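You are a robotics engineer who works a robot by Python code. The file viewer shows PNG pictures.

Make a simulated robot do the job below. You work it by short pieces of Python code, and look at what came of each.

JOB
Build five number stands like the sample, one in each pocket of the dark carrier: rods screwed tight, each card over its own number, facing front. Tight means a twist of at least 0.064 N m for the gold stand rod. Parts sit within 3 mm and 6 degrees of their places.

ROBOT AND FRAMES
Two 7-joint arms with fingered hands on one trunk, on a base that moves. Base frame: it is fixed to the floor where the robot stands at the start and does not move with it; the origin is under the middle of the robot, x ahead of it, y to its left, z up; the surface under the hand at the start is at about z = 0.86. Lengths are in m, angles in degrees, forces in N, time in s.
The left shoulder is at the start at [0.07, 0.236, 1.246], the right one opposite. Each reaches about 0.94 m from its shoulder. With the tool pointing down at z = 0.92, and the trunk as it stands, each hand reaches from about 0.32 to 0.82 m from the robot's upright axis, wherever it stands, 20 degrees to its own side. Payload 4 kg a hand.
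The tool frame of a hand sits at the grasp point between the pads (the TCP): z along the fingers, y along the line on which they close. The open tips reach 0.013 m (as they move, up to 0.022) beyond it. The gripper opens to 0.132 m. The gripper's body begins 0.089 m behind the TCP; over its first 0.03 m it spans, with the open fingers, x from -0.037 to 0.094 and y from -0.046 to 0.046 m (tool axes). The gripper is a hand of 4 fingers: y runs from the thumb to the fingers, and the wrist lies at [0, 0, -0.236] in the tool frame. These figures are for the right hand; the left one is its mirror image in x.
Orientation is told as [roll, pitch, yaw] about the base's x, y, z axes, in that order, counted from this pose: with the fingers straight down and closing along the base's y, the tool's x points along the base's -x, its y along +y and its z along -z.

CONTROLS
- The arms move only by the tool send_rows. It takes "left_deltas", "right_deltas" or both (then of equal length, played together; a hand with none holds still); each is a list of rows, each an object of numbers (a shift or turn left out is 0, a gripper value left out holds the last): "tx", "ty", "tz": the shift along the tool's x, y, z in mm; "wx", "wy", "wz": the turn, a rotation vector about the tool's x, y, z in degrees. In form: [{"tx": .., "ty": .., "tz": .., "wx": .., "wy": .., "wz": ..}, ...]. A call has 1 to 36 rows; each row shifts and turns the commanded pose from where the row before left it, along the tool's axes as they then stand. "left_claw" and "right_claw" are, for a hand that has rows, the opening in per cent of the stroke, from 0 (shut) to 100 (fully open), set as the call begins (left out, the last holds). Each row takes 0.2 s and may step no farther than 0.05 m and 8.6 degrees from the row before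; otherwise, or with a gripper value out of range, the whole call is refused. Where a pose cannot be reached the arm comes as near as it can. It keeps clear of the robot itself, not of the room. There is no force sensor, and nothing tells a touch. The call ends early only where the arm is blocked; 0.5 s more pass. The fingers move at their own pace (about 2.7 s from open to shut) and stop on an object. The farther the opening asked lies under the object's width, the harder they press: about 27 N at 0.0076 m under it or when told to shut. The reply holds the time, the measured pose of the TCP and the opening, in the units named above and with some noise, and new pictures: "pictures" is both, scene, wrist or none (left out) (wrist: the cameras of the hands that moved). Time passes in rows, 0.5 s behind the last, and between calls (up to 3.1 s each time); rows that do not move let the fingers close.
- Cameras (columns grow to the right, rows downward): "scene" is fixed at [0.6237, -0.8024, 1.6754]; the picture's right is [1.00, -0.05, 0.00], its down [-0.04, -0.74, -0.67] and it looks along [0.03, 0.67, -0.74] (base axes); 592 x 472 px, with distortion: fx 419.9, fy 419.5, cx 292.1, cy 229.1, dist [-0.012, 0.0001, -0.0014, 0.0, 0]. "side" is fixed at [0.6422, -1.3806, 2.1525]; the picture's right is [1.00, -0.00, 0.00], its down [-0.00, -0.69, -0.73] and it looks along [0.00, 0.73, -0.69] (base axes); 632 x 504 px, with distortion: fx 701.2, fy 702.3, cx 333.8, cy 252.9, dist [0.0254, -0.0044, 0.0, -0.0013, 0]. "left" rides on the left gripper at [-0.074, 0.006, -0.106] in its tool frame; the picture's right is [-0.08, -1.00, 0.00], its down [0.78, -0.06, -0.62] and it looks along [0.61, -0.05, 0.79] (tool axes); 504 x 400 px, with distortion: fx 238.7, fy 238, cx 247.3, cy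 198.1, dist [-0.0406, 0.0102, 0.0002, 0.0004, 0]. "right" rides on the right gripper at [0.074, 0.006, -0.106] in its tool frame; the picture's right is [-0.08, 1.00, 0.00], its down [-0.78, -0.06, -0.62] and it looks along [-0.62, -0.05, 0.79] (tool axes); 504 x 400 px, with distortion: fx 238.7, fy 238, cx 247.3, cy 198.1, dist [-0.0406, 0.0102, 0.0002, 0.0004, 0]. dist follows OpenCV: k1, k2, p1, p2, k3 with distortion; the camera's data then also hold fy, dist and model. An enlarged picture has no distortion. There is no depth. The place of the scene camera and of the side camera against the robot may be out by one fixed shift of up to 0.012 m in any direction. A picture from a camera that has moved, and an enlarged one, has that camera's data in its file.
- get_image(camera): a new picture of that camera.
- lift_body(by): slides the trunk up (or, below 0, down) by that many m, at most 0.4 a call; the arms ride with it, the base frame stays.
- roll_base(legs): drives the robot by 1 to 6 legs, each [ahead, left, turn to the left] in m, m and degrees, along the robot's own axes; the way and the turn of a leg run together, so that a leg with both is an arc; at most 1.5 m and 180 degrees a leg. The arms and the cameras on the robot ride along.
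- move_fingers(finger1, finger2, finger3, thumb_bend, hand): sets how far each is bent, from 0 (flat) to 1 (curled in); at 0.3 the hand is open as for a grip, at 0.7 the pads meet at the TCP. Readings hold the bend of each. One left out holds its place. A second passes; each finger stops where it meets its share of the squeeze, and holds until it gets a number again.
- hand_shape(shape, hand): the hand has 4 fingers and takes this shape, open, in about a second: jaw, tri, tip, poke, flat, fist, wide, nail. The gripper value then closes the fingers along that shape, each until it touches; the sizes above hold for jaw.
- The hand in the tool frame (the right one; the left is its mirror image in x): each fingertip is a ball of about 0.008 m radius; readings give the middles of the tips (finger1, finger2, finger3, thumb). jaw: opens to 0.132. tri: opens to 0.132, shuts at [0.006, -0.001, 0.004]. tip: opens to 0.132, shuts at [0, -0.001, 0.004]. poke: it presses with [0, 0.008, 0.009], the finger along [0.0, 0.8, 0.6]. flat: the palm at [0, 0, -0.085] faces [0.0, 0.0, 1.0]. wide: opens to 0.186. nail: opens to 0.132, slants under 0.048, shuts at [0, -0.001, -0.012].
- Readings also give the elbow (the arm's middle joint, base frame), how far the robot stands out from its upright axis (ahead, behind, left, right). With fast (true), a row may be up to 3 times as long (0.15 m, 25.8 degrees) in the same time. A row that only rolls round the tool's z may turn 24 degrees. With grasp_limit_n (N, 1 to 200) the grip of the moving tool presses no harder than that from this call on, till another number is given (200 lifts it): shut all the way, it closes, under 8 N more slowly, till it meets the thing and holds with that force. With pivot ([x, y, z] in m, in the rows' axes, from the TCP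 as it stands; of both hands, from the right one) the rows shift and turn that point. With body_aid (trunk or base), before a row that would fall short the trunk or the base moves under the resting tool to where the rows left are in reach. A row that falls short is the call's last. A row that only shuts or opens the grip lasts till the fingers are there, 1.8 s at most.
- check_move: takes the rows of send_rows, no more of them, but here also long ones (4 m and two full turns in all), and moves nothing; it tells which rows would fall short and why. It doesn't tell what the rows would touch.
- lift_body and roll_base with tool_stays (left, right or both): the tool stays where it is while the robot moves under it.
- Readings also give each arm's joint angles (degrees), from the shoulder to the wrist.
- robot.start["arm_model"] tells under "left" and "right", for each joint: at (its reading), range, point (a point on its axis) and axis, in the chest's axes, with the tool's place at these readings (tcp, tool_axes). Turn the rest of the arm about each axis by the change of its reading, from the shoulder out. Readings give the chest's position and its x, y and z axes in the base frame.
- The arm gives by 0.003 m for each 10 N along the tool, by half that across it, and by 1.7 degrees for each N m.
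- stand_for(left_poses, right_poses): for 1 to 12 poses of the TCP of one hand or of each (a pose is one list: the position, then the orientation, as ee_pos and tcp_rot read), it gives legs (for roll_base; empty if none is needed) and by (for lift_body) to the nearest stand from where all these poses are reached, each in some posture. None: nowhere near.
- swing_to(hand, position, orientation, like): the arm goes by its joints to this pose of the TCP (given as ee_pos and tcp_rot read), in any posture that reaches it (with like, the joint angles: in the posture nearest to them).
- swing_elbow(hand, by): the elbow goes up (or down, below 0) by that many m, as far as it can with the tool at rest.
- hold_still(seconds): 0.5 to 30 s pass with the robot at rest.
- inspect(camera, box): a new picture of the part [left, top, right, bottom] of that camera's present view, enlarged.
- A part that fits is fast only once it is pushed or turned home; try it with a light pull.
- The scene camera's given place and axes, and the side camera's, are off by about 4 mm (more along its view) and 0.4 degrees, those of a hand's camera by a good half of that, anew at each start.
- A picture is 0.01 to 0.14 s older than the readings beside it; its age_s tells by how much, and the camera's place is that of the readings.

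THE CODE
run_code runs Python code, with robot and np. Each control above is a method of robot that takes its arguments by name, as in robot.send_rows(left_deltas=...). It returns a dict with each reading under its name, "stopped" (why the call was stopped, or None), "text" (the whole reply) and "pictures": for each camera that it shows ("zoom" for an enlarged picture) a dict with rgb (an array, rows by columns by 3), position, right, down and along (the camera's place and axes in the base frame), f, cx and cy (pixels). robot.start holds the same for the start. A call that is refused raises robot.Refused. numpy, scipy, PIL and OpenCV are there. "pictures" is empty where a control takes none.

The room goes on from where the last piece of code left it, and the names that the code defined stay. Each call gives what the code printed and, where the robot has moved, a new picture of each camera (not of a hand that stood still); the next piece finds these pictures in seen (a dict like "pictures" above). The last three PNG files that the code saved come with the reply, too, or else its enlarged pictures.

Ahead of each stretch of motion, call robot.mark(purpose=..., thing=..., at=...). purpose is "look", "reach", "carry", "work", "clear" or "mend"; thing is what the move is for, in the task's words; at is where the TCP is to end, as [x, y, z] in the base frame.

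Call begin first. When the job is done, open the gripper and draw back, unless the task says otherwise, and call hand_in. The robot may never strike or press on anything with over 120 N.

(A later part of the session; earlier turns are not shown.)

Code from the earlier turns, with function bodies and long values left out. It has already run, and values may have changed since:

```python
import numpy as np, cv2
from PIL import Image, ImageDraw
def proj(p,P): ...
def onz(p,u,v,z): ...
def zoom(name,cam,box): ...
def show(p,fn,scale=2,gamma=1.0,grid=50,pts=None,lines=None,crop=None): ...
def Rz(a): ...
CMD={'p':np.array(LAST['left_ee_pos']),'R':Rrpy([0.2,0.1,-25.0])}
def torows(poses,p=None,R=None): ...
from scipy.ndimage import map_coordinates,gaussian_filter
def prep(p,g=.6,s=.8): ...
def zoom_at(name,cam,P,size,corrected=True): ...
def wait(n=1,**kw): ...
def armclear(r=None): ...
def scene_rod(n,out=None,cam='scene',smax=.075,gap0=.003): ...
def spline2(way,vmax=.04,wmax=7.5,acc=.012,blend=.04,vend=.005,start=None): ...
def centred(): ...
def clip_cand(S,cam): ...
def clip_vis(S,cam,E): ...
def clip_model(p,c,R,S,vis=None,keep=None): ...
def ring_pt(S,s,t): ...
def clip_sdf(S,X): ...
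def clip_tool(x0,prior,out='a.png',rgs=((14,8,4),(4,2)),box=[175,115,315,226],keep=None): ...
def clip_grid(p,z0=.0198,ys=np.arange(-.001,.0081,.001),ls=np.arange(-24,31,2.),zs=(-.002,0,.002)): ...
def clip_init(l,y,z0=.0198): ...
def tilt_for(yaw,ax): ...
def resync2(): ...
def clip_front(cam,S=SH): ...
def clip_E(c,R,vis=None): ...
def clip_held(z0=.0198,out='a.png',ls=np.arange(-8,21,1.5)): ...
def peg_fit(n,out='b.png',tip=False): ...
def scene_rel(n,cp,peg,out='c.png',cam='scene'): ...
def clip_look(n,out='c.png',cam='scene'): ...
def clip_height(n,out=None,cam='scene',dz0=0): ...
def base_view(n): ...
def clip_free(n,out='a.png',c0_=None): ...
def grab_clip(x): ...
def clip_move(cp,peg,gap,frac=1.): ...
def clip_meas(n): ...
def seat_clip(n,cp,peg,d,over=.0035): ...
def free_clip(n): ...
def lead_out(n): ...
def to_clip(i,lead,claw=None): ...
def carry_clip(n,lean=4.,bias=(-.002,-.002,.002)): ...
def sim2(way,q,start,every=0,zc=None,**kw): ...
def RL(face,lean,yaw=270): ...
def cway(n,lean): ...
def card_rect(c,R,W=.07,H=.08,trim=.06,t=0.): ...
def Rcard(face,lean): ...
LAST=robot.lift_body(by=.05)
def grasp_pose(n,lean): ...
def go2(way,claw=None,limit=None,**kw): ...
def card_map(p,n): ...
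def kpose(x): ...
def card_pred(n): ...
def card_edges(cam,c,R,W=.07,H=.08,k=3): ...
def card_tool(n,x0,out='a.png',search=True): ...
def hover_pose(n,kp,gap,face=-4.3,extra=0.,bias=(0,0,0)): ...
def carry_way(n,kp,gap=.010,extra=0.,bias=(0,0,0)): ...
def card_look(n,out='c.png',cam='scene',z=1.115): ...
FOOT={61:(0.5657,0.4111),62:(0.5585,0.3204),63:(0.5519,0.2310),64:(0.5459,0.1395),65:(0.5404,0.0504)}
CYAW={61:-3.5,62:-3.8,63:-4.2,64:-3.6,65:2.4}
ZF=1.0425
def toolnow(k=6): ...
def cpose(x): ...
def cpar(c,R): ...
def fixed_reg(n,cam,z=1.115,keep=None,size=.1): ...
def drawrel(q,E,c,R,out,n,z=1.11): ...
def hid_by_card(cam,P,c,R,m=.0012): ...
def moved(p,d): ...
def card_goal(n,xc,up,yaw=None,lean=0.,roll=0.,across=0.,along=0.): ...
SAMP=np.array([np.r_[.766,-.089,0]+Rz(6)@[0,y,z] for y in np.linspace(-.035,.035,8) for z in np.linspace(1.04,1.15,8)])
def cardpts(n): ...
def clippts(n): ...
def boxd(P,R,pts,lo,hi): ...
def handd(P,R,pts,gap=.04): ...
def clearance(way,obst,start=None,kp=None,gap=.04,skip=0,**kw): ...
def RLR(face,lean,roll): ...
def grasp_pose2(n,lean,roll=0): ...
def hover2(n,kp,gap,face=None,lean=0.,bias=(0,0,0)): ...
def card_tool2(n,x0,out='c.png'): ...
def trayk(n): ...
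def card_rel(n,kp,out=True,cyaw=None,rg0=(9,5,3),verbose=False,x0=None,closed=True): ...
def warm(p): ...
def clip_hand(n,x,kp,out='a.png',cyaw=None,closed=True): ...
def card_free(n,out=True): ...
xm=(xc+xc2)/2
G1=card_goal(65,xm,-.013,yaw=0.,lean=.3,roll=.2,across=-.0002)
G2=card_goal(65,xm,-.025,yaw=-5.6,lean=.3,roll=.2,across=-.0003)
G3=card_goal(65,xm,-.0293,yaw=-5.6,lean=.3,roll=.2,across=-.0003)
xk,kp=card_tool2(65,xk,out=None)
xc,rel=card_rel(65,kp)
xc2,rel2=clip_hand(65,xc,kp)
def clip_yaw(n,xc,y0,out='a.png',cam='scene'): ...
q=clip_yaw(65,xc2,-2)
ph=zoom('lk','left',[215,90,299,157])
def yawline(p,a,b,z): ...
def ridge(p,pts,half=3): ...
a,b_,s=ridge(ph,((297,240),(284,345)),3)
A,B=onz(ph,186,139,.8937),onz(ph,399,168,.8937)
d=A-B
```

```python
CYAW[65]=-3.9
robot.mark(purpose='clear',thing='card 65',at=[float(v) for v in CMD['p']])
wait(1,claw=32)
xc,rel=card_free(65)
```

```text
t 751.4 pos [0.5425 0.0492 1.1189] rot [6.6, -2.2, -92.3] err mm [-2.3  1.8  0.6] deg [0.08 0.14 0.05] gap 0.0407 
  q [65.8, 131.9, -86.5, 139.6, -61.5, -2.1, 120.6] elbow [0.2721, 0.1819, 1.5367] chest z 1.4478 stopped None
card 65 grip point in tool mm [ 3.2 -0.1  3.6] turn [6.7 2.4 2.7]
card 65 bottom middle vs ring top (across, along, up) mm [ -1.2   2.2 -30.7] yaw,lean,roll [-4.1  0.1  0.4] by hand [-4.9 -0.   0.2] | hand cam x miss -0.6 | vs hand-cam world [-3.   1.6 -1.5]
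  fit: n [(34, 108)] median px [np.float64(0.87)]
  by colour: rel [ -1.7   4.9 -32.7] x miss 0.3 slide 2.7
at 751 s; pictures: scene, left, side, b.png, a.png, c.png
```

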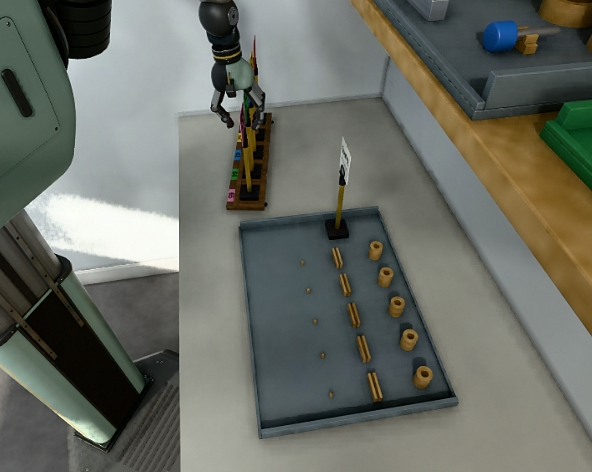

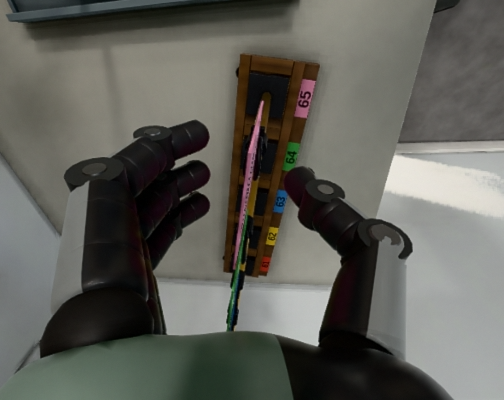

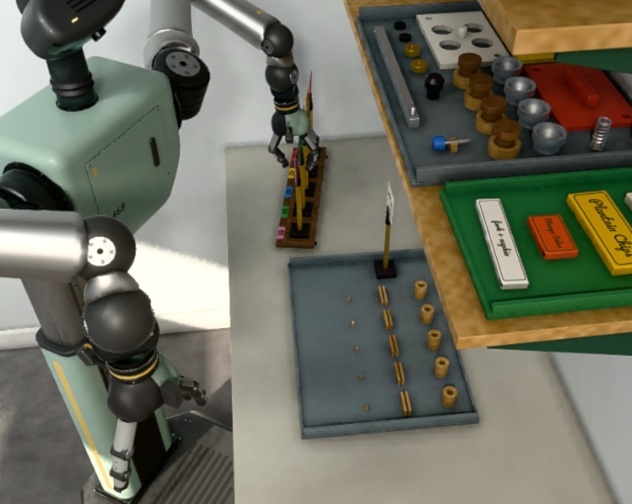

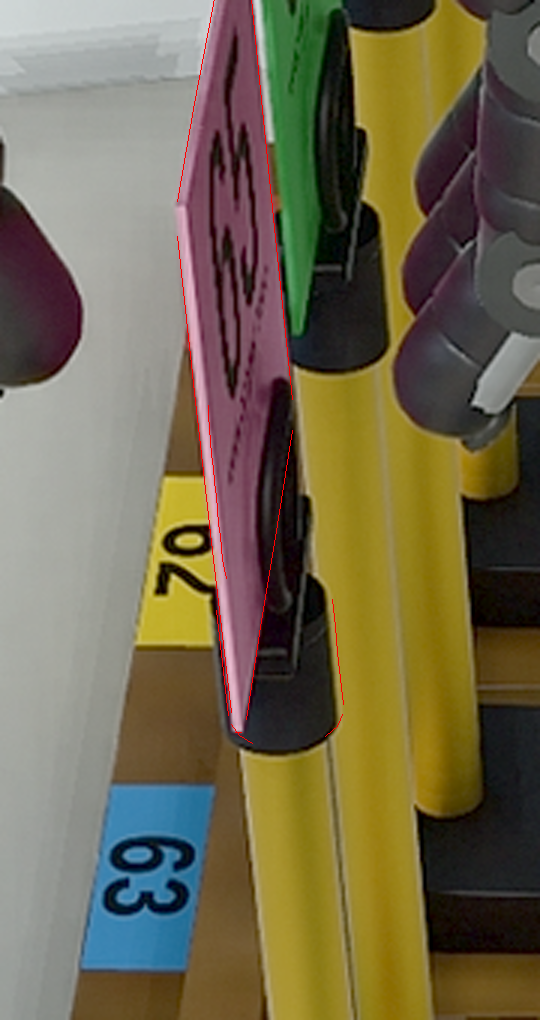

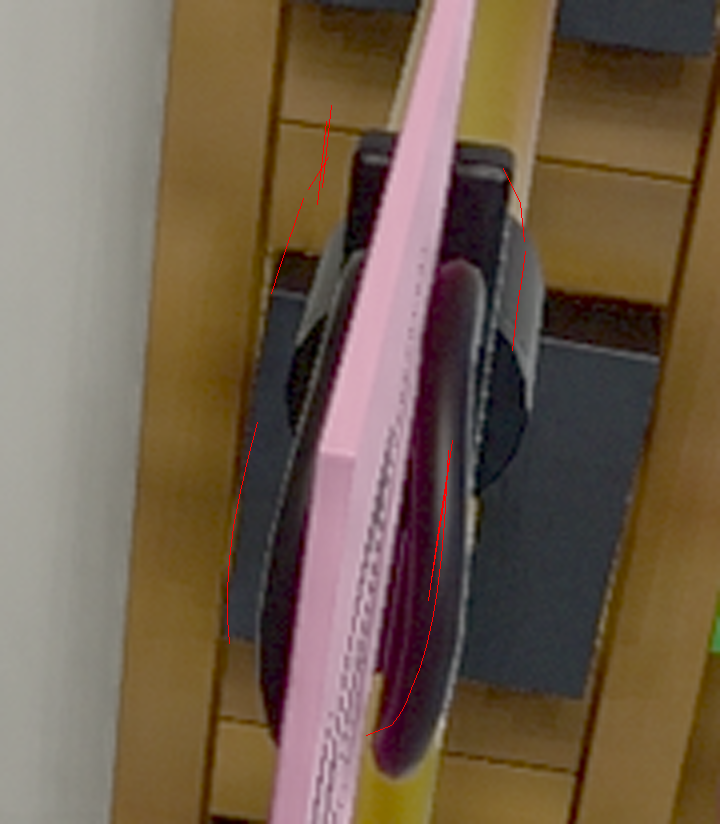

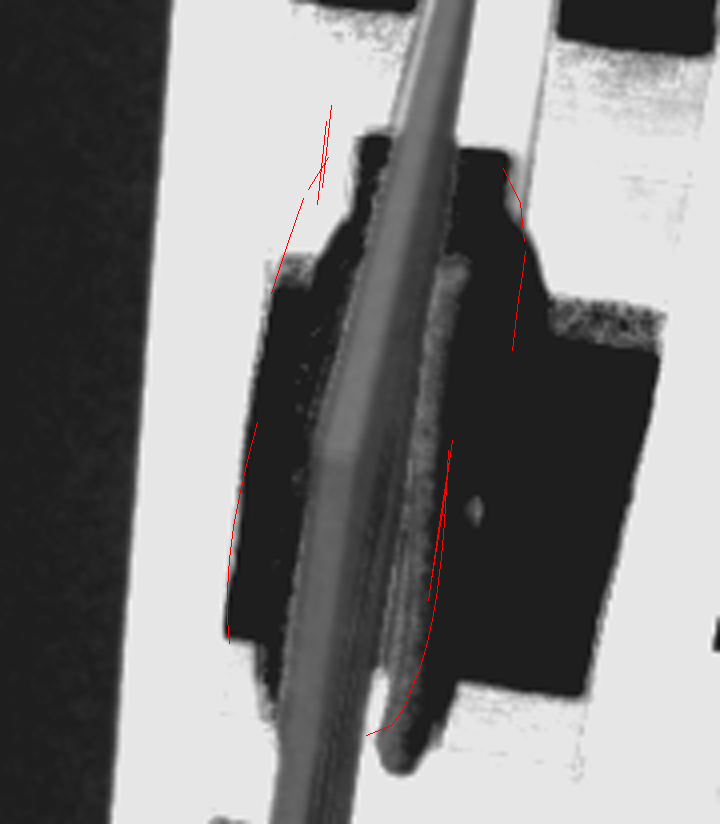

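```python
ph=zoom('lk','left',[215,90,299,157]); show(ph,'b.png',scale=2,gamma=.5,grid=50)
q=zoom_at('sc_g','scene',np.r_[FOOT[65],ZF+.035],.1); u,w=proj(q,np.r_[FOOT[65],ZF+.025])[0].astype(int); show(q,'a.png',scale=6,gamma=.45,grid=10,crop=(u-50,w-100,u+50,w+60)); print(u-50,w-100)
```

```text
248 159
at 751 s; pictures: b.png, a.png
```

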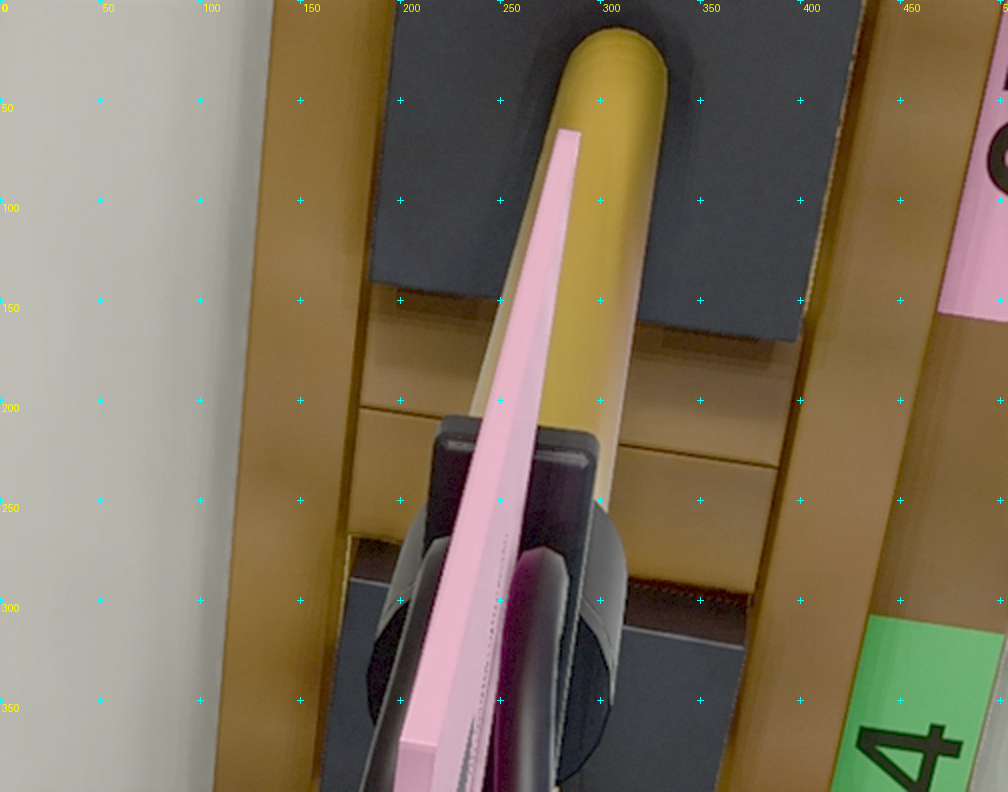

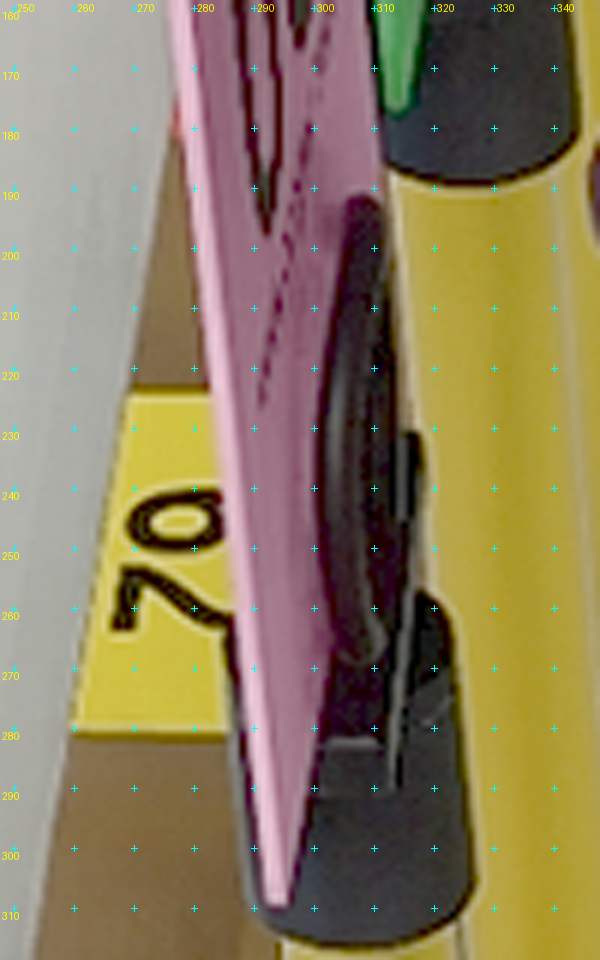

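```python
zb=ZF+.0248; ax=Rz(-4)[:,1]
A=onz(q,293.7,309.8,zb); B=onz(q,305.8,281.7,zb); F_=onz(q,316.2,230.5,zb)
print('scene: bar length',(F_-B)@ax*1000,'corner to bar middle',((F_+B)/2-A)@ax*1000,'corner to bar end',(B-A)@ax*1000)
A=onz(ph,285,65,zb); B=onz(ph,259,211,zb-.0034); B2=onz(ph,258,221,zb); print('hand: corner to bar end',(B-A)@ax*1000,(B2-A)@ax*1000)
S=onz(ph,306,335,ZF+.0205); print('socket top middle (side point) to corner',(S-A)@ax*1000)
```

```text
scene: bar length 34.59529527822341 corner to bar middle 35.67447799035 corner to bar end 18.376830351238304
hand: corner to bar end 17.647596414191646 17.704353878842
socket top middle (side point) to corner 32.73494737639002
at 751 s; pictures: none, as the robot has not moved
```

```python
P=CMD['p'].copy(); R=CMD['R']
way=[(P+[.003,-.045,.004],R),([.562,-.05,1.10],RLR(-8,5,-2)),([.59,-.17,1.045],RLR(-16,3,-6))]
print(sim2(way,LAST['left_joint angles'],None,every=1))
clearance(way,{'sample':SAMP},gap=.132)
print(robot.check_move(left_deltas=torows(spline2(way)))['text'][:300])
# side gap between the open fingers and the card while they pass it
for p_,R_ in spline2(way)[:5]:
    L=(cardpts(65)-p_)@R_; m=(abs(L[:,0])<.036)&(L[:,2]<.016); print(p_.round(3),m.sum(),(L[m,1].min()*1000).round(1) if m.any() else '',(L[m,1].max()*1000).round(1) if m.any() else '')
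```

```text
[0.546 0.036 1.119] elbow [0.29 0.19 1.53] 0.167 [ 66. 130. -86. 141. -62.  -4. 124.] 0.0
   [0.548 0.012 1.12 ] elbow [0.3  0.19 1.53] 0.163 [ 66. 127. -84. 143. -64.  -5. 130.] 0.0057
   [ 0.554 -0.021  1.112] elbow [0.34 0.19 1.51] 0.152 [ 66. 119. -83. 143. -67.  -8. 136.] 0.0207
   [ 0.563 -0.056  1.097] elbow [0.4  0.19 1.49] 0.149 [ 65. 110. -83. 143. -69. -11. 140.] 0.0168
   [ 0.572 -0.091  1.081] elbow [0.44 0.18 1.47] 0.154 [ 65. 102. -84. 143. -70. -13. 144.] 0.0039
   [ 0.58  -0.126  1.065] elbow [0.48 0.16 1.45] 0.158 [ 64.  94. -84. 141. -70. -15. 146.] 0.0
   [ 0.586 -0.151  1.054] elbow [0.51 0.15 1.43] 0.155 [ 64.  88. -84. 139. -70. -16. 147.] 0.0
   [ 0.589 -0.166  1.047] elbow [0.52 0.14 1.43] 0.151 [ 63.  85. -85. 137. -70. -17. 148.] 0.0
   [ 0.59  -0.17   1.045] elbow [0.53 0.13 1.42] 0.149 [ 63.  84. -85. 137. -70. -17. 148.] 0.0
(array([ 63.2518,  83.9321, -84.7577, 136.7908, -70.1868, -16.6749, 147.6238]), (np.float64(0.149), array([ 0.56, -0.06,  1.1 ])), np.float64(0.0207), 9)
   sample (89, array([ 0.59, -0.15,  1.05]))
left hand would fall short: row 3 (row 3: joint 4, 5 at its end (1 is at the shoulder); short by 0.023 m and 2.0 degrees; another posture of the arm reaches the last pose; with body_aid the robot looks for a place from which the rows are in reach)
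left fingertips at the last pose, as now bent (base 
[0.546 0.036 1.119] 30 -8.2 -1.8
[0.548 0.012 1.12 ] 20 -11.1 -5.6
[ 0.554 -0.021  1.112] 6 -20.6 -15.4
[ 0.563 -0.056  1.097] 0  
[ 0.572 -0.091  1.081] 0
at 751 s; pictures: scene, side
```

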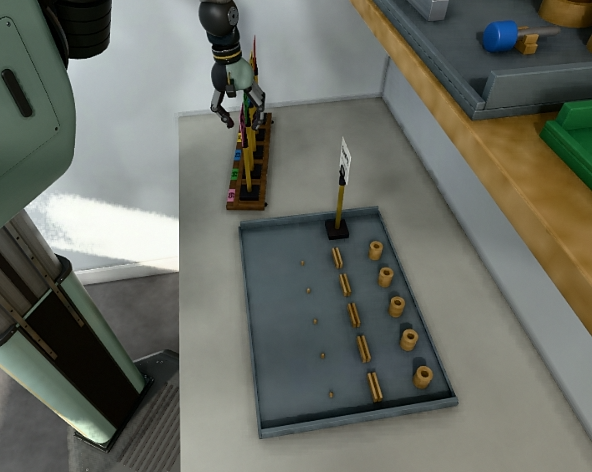

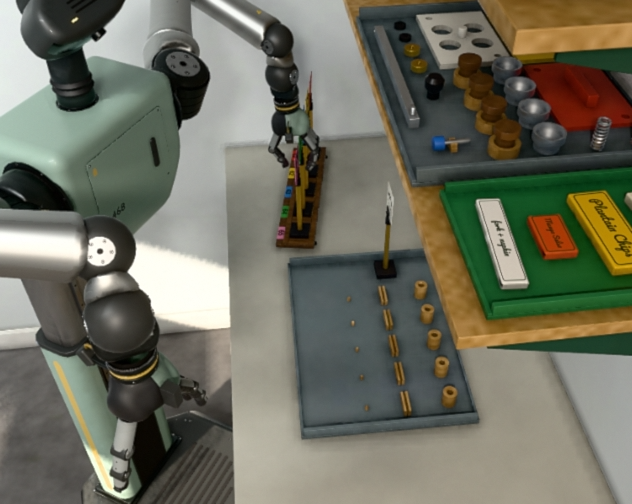

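```python
way=[(P+[.002,-.045,.003],RLR(-3,2.5,-7)),([.572,-.06,1.105],RLR(-8,0,-8)),([.61,-.18,1.04],RLR(-16,2,-7))]
kw=dict(vmax=.03,acc=.008)
print(sim2(way,LAST['left_joint angles'],None,every=1,**kw))
clearance(way,{'sample':SAMP},gap=.132,**kw)
print(robot.check_move(left_deltas=torows(spline2(way,**kw)))['text'][:300])
for i,(p_,R_) in enumerate(spline2(way,**kw)[:7]):
    L=(cardpts(65)-p_)@R_; m=(abs(L[:,0])<.036)&(L[:,2]<.02); print(p_.round(3),'half gap',round((41+40*(.2*i+.2))/2),m.sum(),(L[m,1].min()*1000).round(1) if m.any() else '',(L[m,1].max()*1000).round(1) if m.any() else '')
```

```text
[0.545 0.04  1.119] elbow [0.28 0.19 1.53] 0.164 [ 66. 130. -86. 140. -62.  -2. 122.] 0.0
   [0.546 0.025 1.12 ] elbow [0.3  0.19 1.53] 0.158 [ 65. 128. -85. 140. -63.  -0. 125.] 0.0
   [0.549 0.002 1.119] elbow [0.32 0.19 1.52] 0.149 [ 65. 124. -83. 140. -65.   2. 128.] 0.0
   [ 0.558 -0.025  1.114] elbow [0.35 0.19 1.51] 0.139 [ 65. 118. -81. 140. -66.   2. 132.] 0.0
   [ 0.568 -0.051  1.106] elbow [0.39 0.19 1.5 ] 0.132 [ 64. 112. -80. 139. -68.   0. 135.] 0.0
   [ 0.577 -0.076  1.096] elbow [0.42 0.18 1.48] 0.132 [ 63. 106. -80. 139. -69.  -2. 138.] 0.0
   [ 0.585 -0.1    1.083] elbow [0.45 0.18 1.47] 0.137 [ 63. 100. -80. 138. -69.  -5. 141.] 0.0
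   [ 0.593 -0.125  1.07 ] elbow [0.48 0.16 1.45] 0.143 [ 62.  94. -80. 137. -69.  -8. 143.] 0.0
   [ 0.6   -0.148  1.057] elbow [0.51 0.15 1.44] 0.147 [ 62.  89. -81. 135. -70. -11. 144.] 0.0
   [ 0.605 -0.165  1.048] elbow [0.52 0.14 1.42] 0.147 [ 61.  85. -81. 133. -70. -13. 145.] 0.0
   [ 0.609 -0.176  1.042] elbow [0.53 0.13 1.42] 0.146 [ 61.  82. -81. 132. -71. -14. 146.] 0.0
   [ 0.61 -0.18  1.04] elbow [0.54 0.12 1.41] 0.146 [ 61.  81. -81. 132. -71. -14. 146.] 0.0
(array([ 61.1846,  81.1135, -81.415 , 131.8461, -70.7112, -14.1239, 145.6891]), (np.float64(0.132), array([ 0.57, -0.05,  1.11])), np.float64(0.0), 12)
   sample (74, array([ 0.61, -0.17,  1.05]))
every row is in reach
left fingertips at the last pose, as now bent (base frame): [[0.63, -0.209, 1.038], [0.636, -0.187, 1.035], [0.642, -0.165, 1.033], [0.578, -0.17, 1.035]]
[0.545 0.04  1.119] half gap 24 37 -7.3 -1.3
[0.546 0.025 1.12 ] half gap 28 27 -8.4 -4.2
[0.549 0.002 1.119] half gap 32 18 -13.1 -10.5
[ 0.558 -0.025  1.114] half gap 36 2 -23.0 -22.7
[ 0.568 -0.051  1.106] half gap 40 0  
[ 0.577 -0.076  1.096] half gap 44 0  
[ 0.585 -0.1    1.083] half gap 48 0
at 751 s; pictures: scene, side
```

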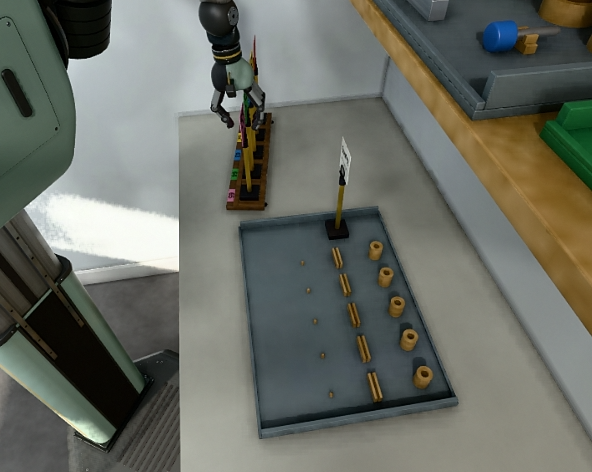

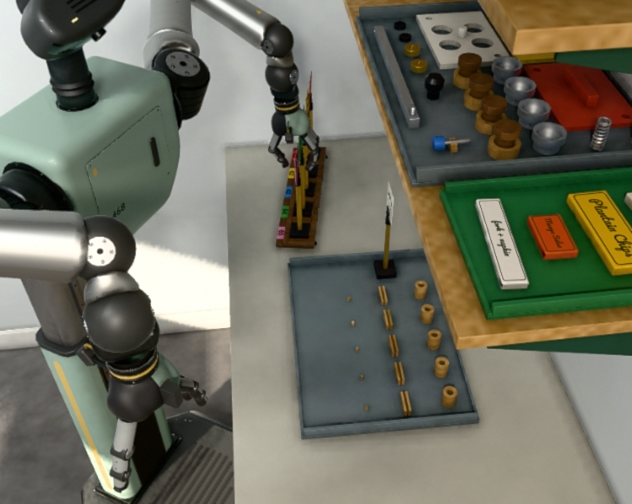

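```python
robot.mark(purpose='clear',thing='the finished stands',at=[.61,-.18,1.04])
go2(way,claw=100,**kw); armclear()
q=zoom_at('sc_g','scene',np.r_[.553,.23,1.02],.26); show(q,'a.png',scale=2,gamma=.7,grid=0)
q=zoom_at('side_g','side',np.r_[.553,.23,1.02],.36); show(q,'b.png',scale=2,gamma=.7,grid=0)
```

```text
t 754.3 pos [ 0.6071 -0.1792  1.0418] rot [2.2, -6.9, -106.1] err mm [-2.9  0.8  1.8] deg [ 0.04 -0.2   0.17] gap 0.1319 
  q [58.4, 82.3, -78.0, 133.4, -71.2, -14.2, 146.2] elbow [0.5314, 0.1284, 1.4135] chest z 1.4491 stopped None
  elbow [0.532 0.13  1.414] j5 [ 0.622 -0.13   1.352] axis to shelf 0.15
at 754 s; pictures: scene, left, side, a.png, b.png
```

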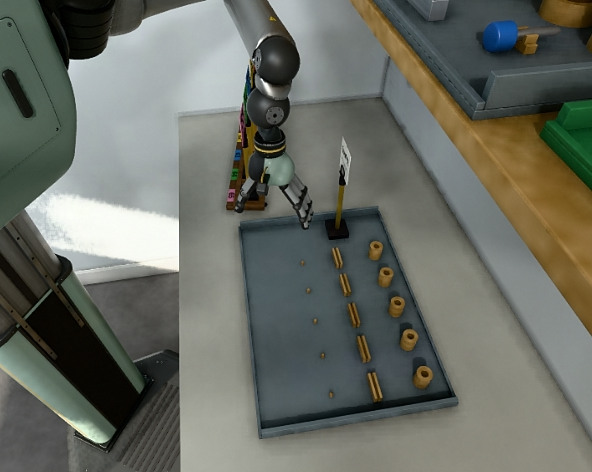

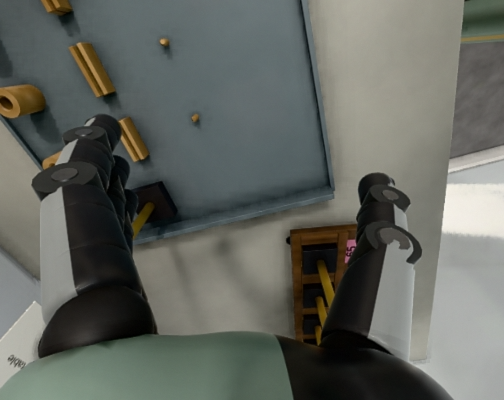

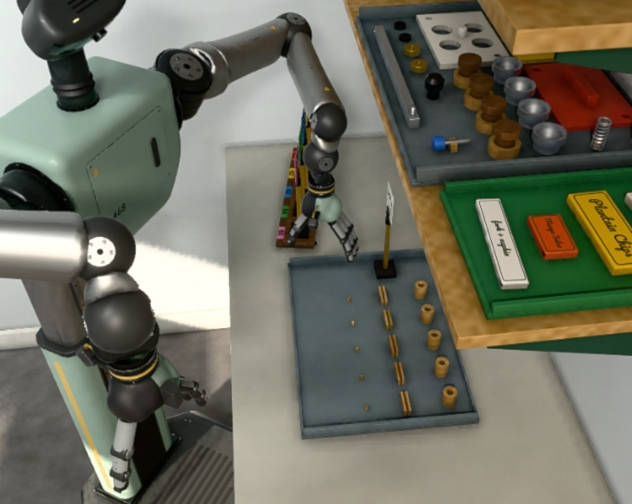

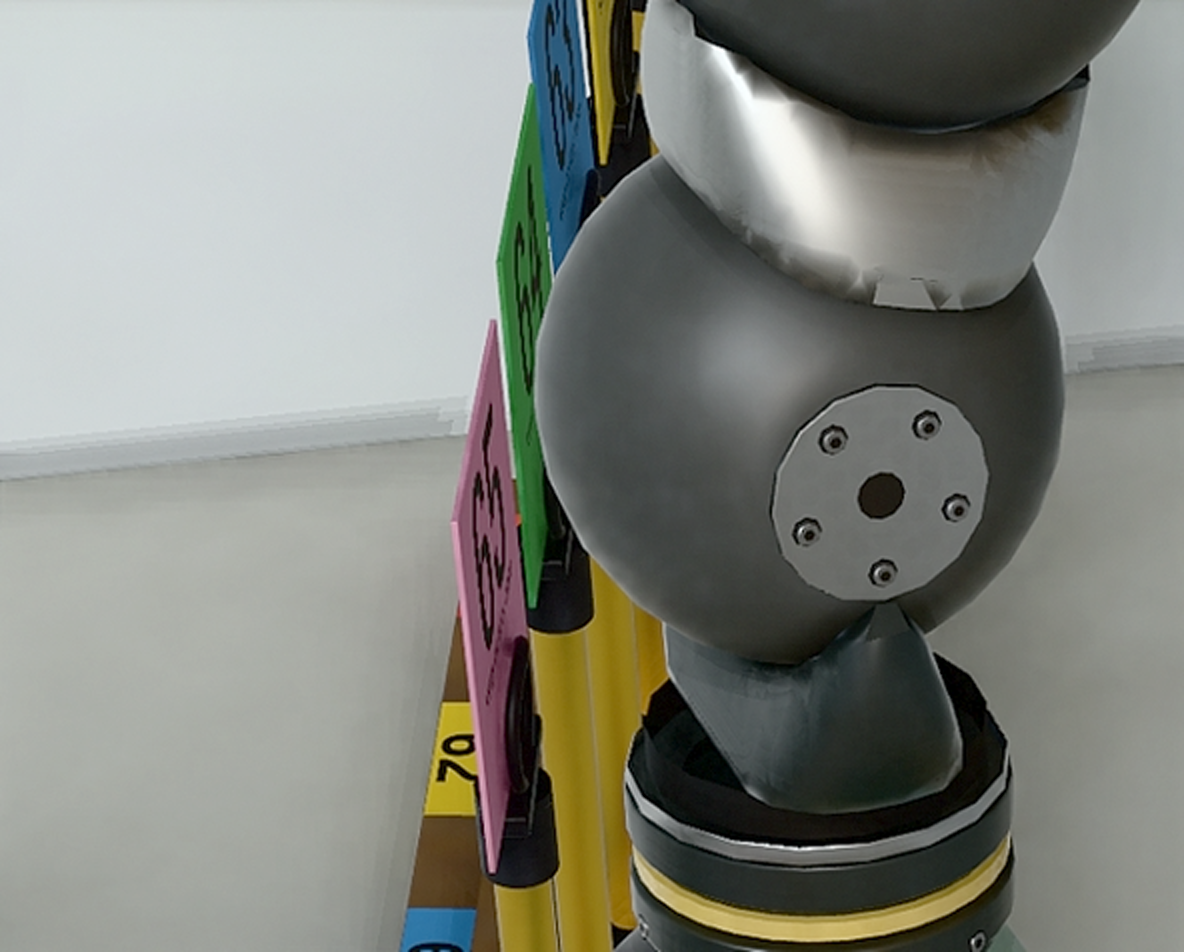

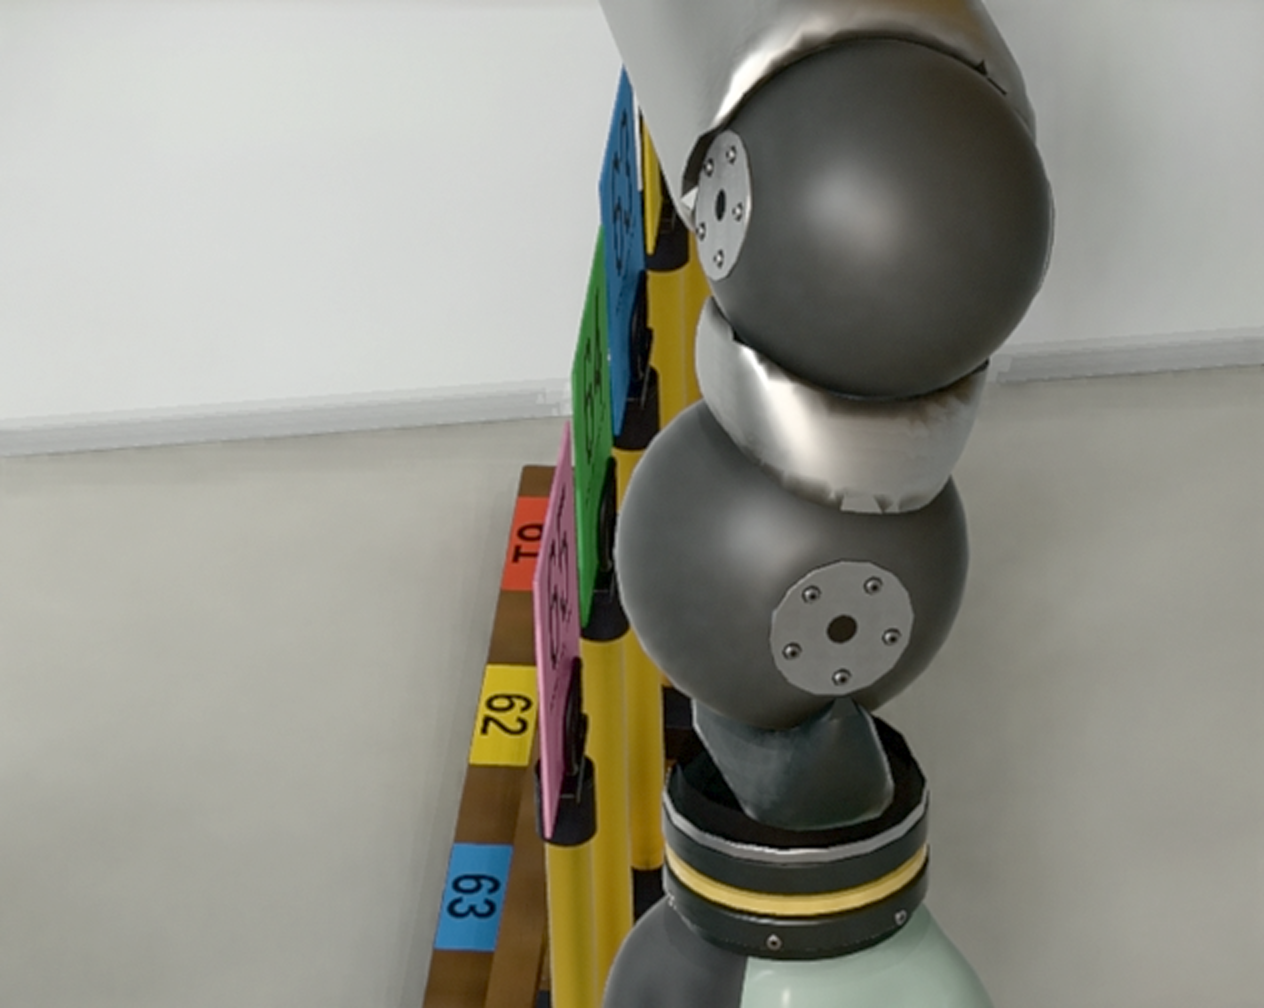

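```python
for cam,fn in(('side','a.png'),('scene','b.png')):
    a=robot.start['pictures'][cam]['rgb']; b=robot.get_image(camera=cam)['pictures'][cam]['rgb']
    d=np.clip(abs(cv2.GaussianBlur(a,(0,0),1).astype(int)-cv2.GaussianBlur(b,(0,0),1).astype(int))*3,0,255).astype(np.uint8)
    Image.fromarray(np.hstack([a,b,d])).save(fn)
p=robot.get_image(camera='right')['pictures']['right']; show(p,'c.png',scale=2,gamma=.7,grid=0)
print(LAST['text'][:1200])
```

```text
clock: 754.3
left_ee_pos: [0.6071, -0.1792, 1.0418]
left_tcp_rot: [2.2, -6.9, -106.1]
left_finger_gap: 0.1319
left_shape: jaw
left_bend: [0.3, 0.29, 0.3, 0.3]
left_fingertips: [[-0.0231, 0.0736, 0.0059], [-0.0001, 0.0743, 0.0052], [0.0227, 0.0747, 0.0054], [0.0, -0.0759, 0.0041]]
left_joint angles: [58.4, 82.3, -78.0, 133.4, -71.2, -14.2, 146.2]
left_elbow: [0.5314, 0.1284, 1.4135]
right_ee_pos: [0.3942, -0.8574, 1.3294]
right_tcp_rot: [0.0, 0.1, -25.1]
right_finger_gap: 0.1317
right_shape: jaw
right_bend: [0.3, 0.3, 0.3, 0.3]
right_fingertips: [[0.0229, 0.0735, 0.0055], [-0.0004, 0.0739, 0.0052], [-0.0223, 0.0744, 0.0042], [0.0002, -0.0745, 0.004]]
right_joint angles: [-13.5, 132.3, 22.5, 117.1, -71.9, 37.6, 47.0]
right_elbow: [0.1024, -0.8392, 1.6792]
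left joints allow a turn about the tool's z of: [310.0, -20.0]
trunk travel left (down, up): [-0.93, 0.01]
robot x, y, heading: [0.1603, -0.3321, -25.1]
stands out: [0.487, 0.288, 0.648, 0.569]
chest position: [0.1659, -0.3356, 1.4491]
chest axes: [[0.9061, -0.4231, -0.0023], [0.4231, 0.9061, -0.0003], [0.0022, -0.0007, 1.0]]
at 754 s; pictures: a.png, b.png, c.png
```

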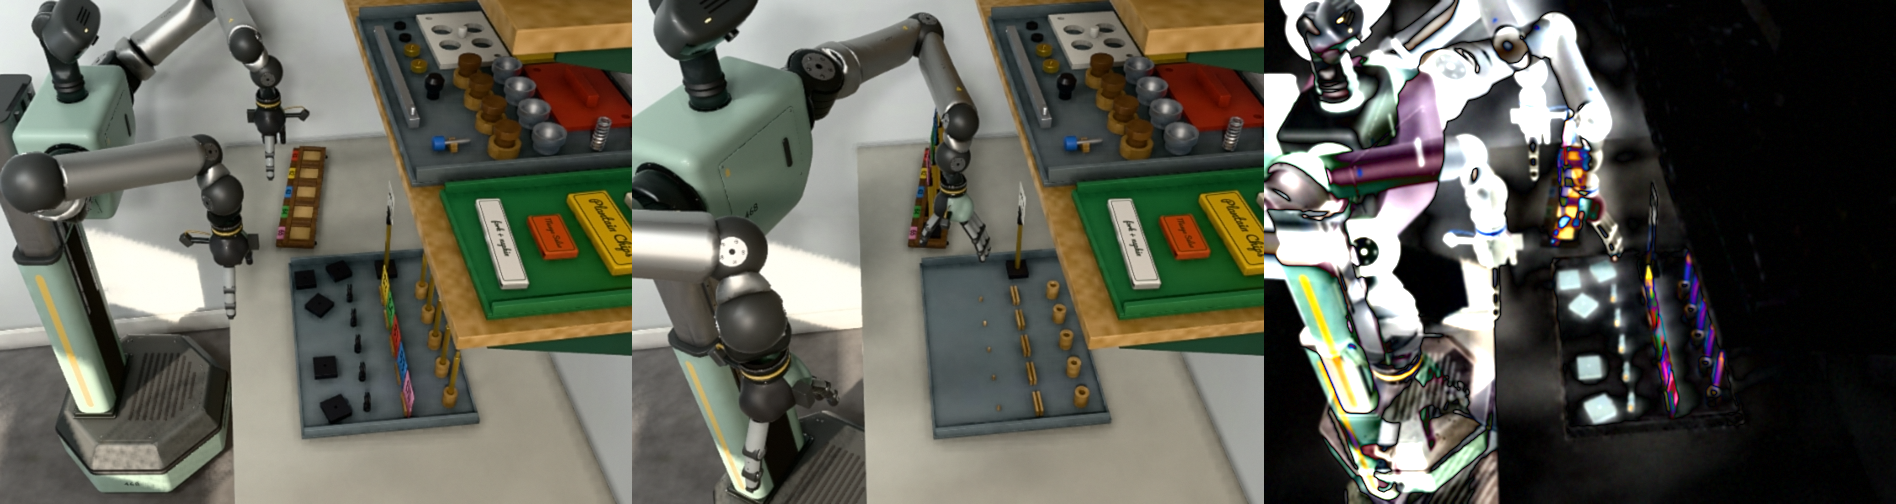

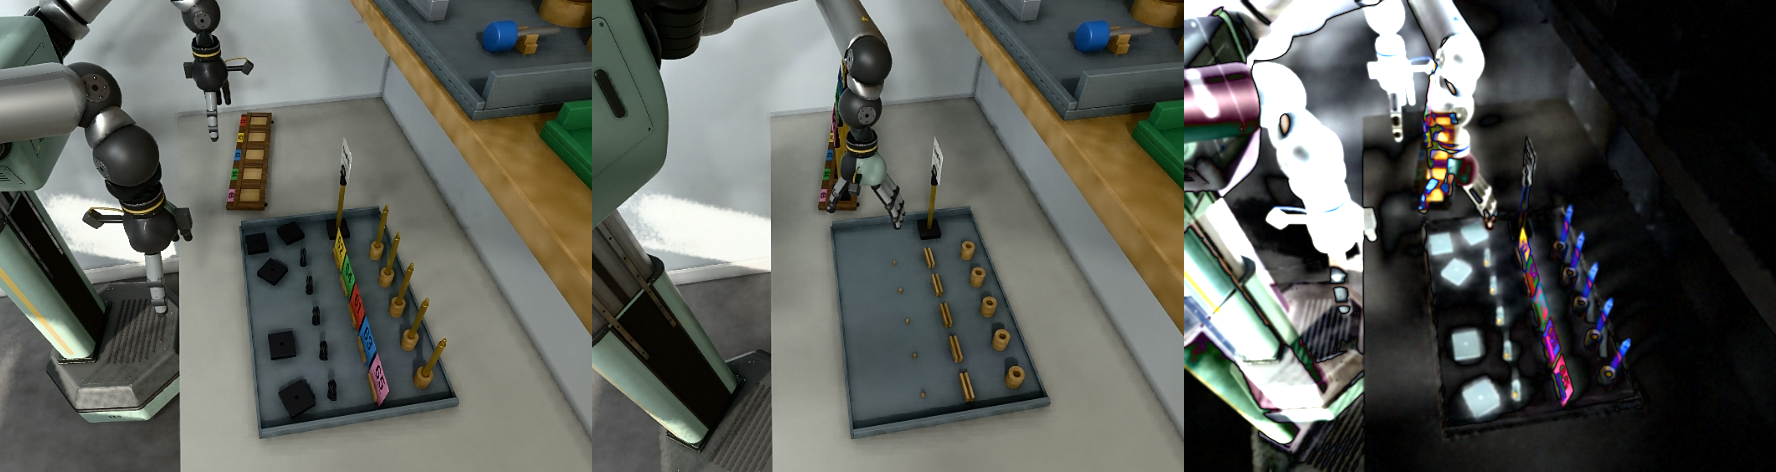

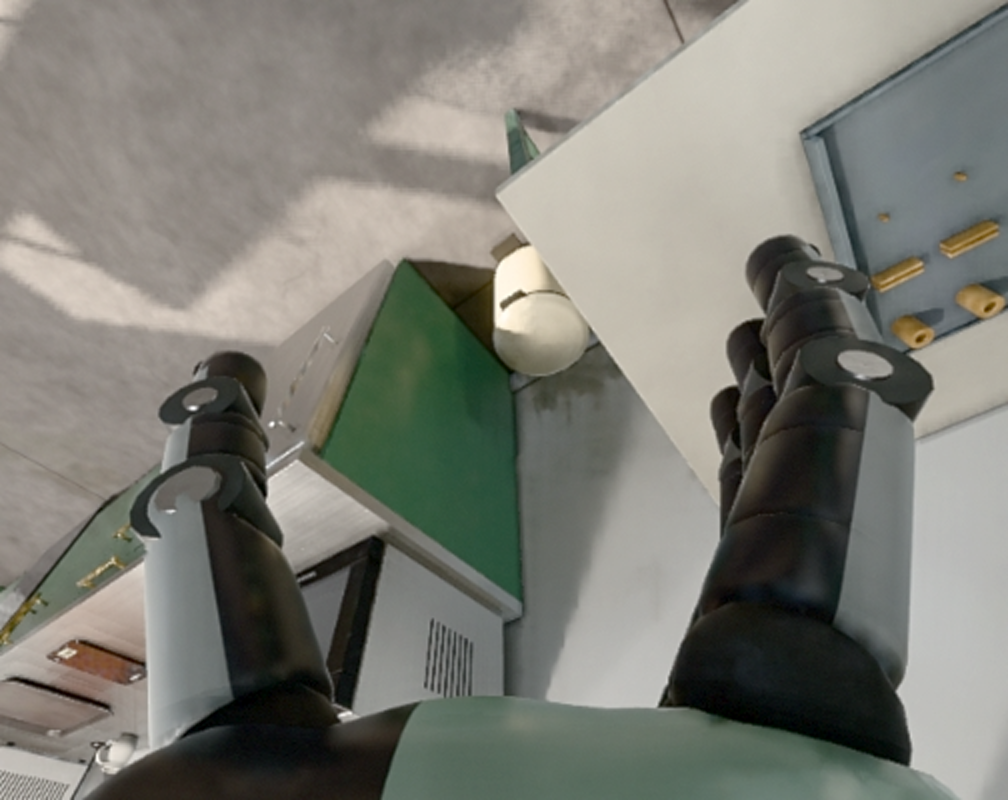

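Request:
hand_in()

```text
Handed in.
```

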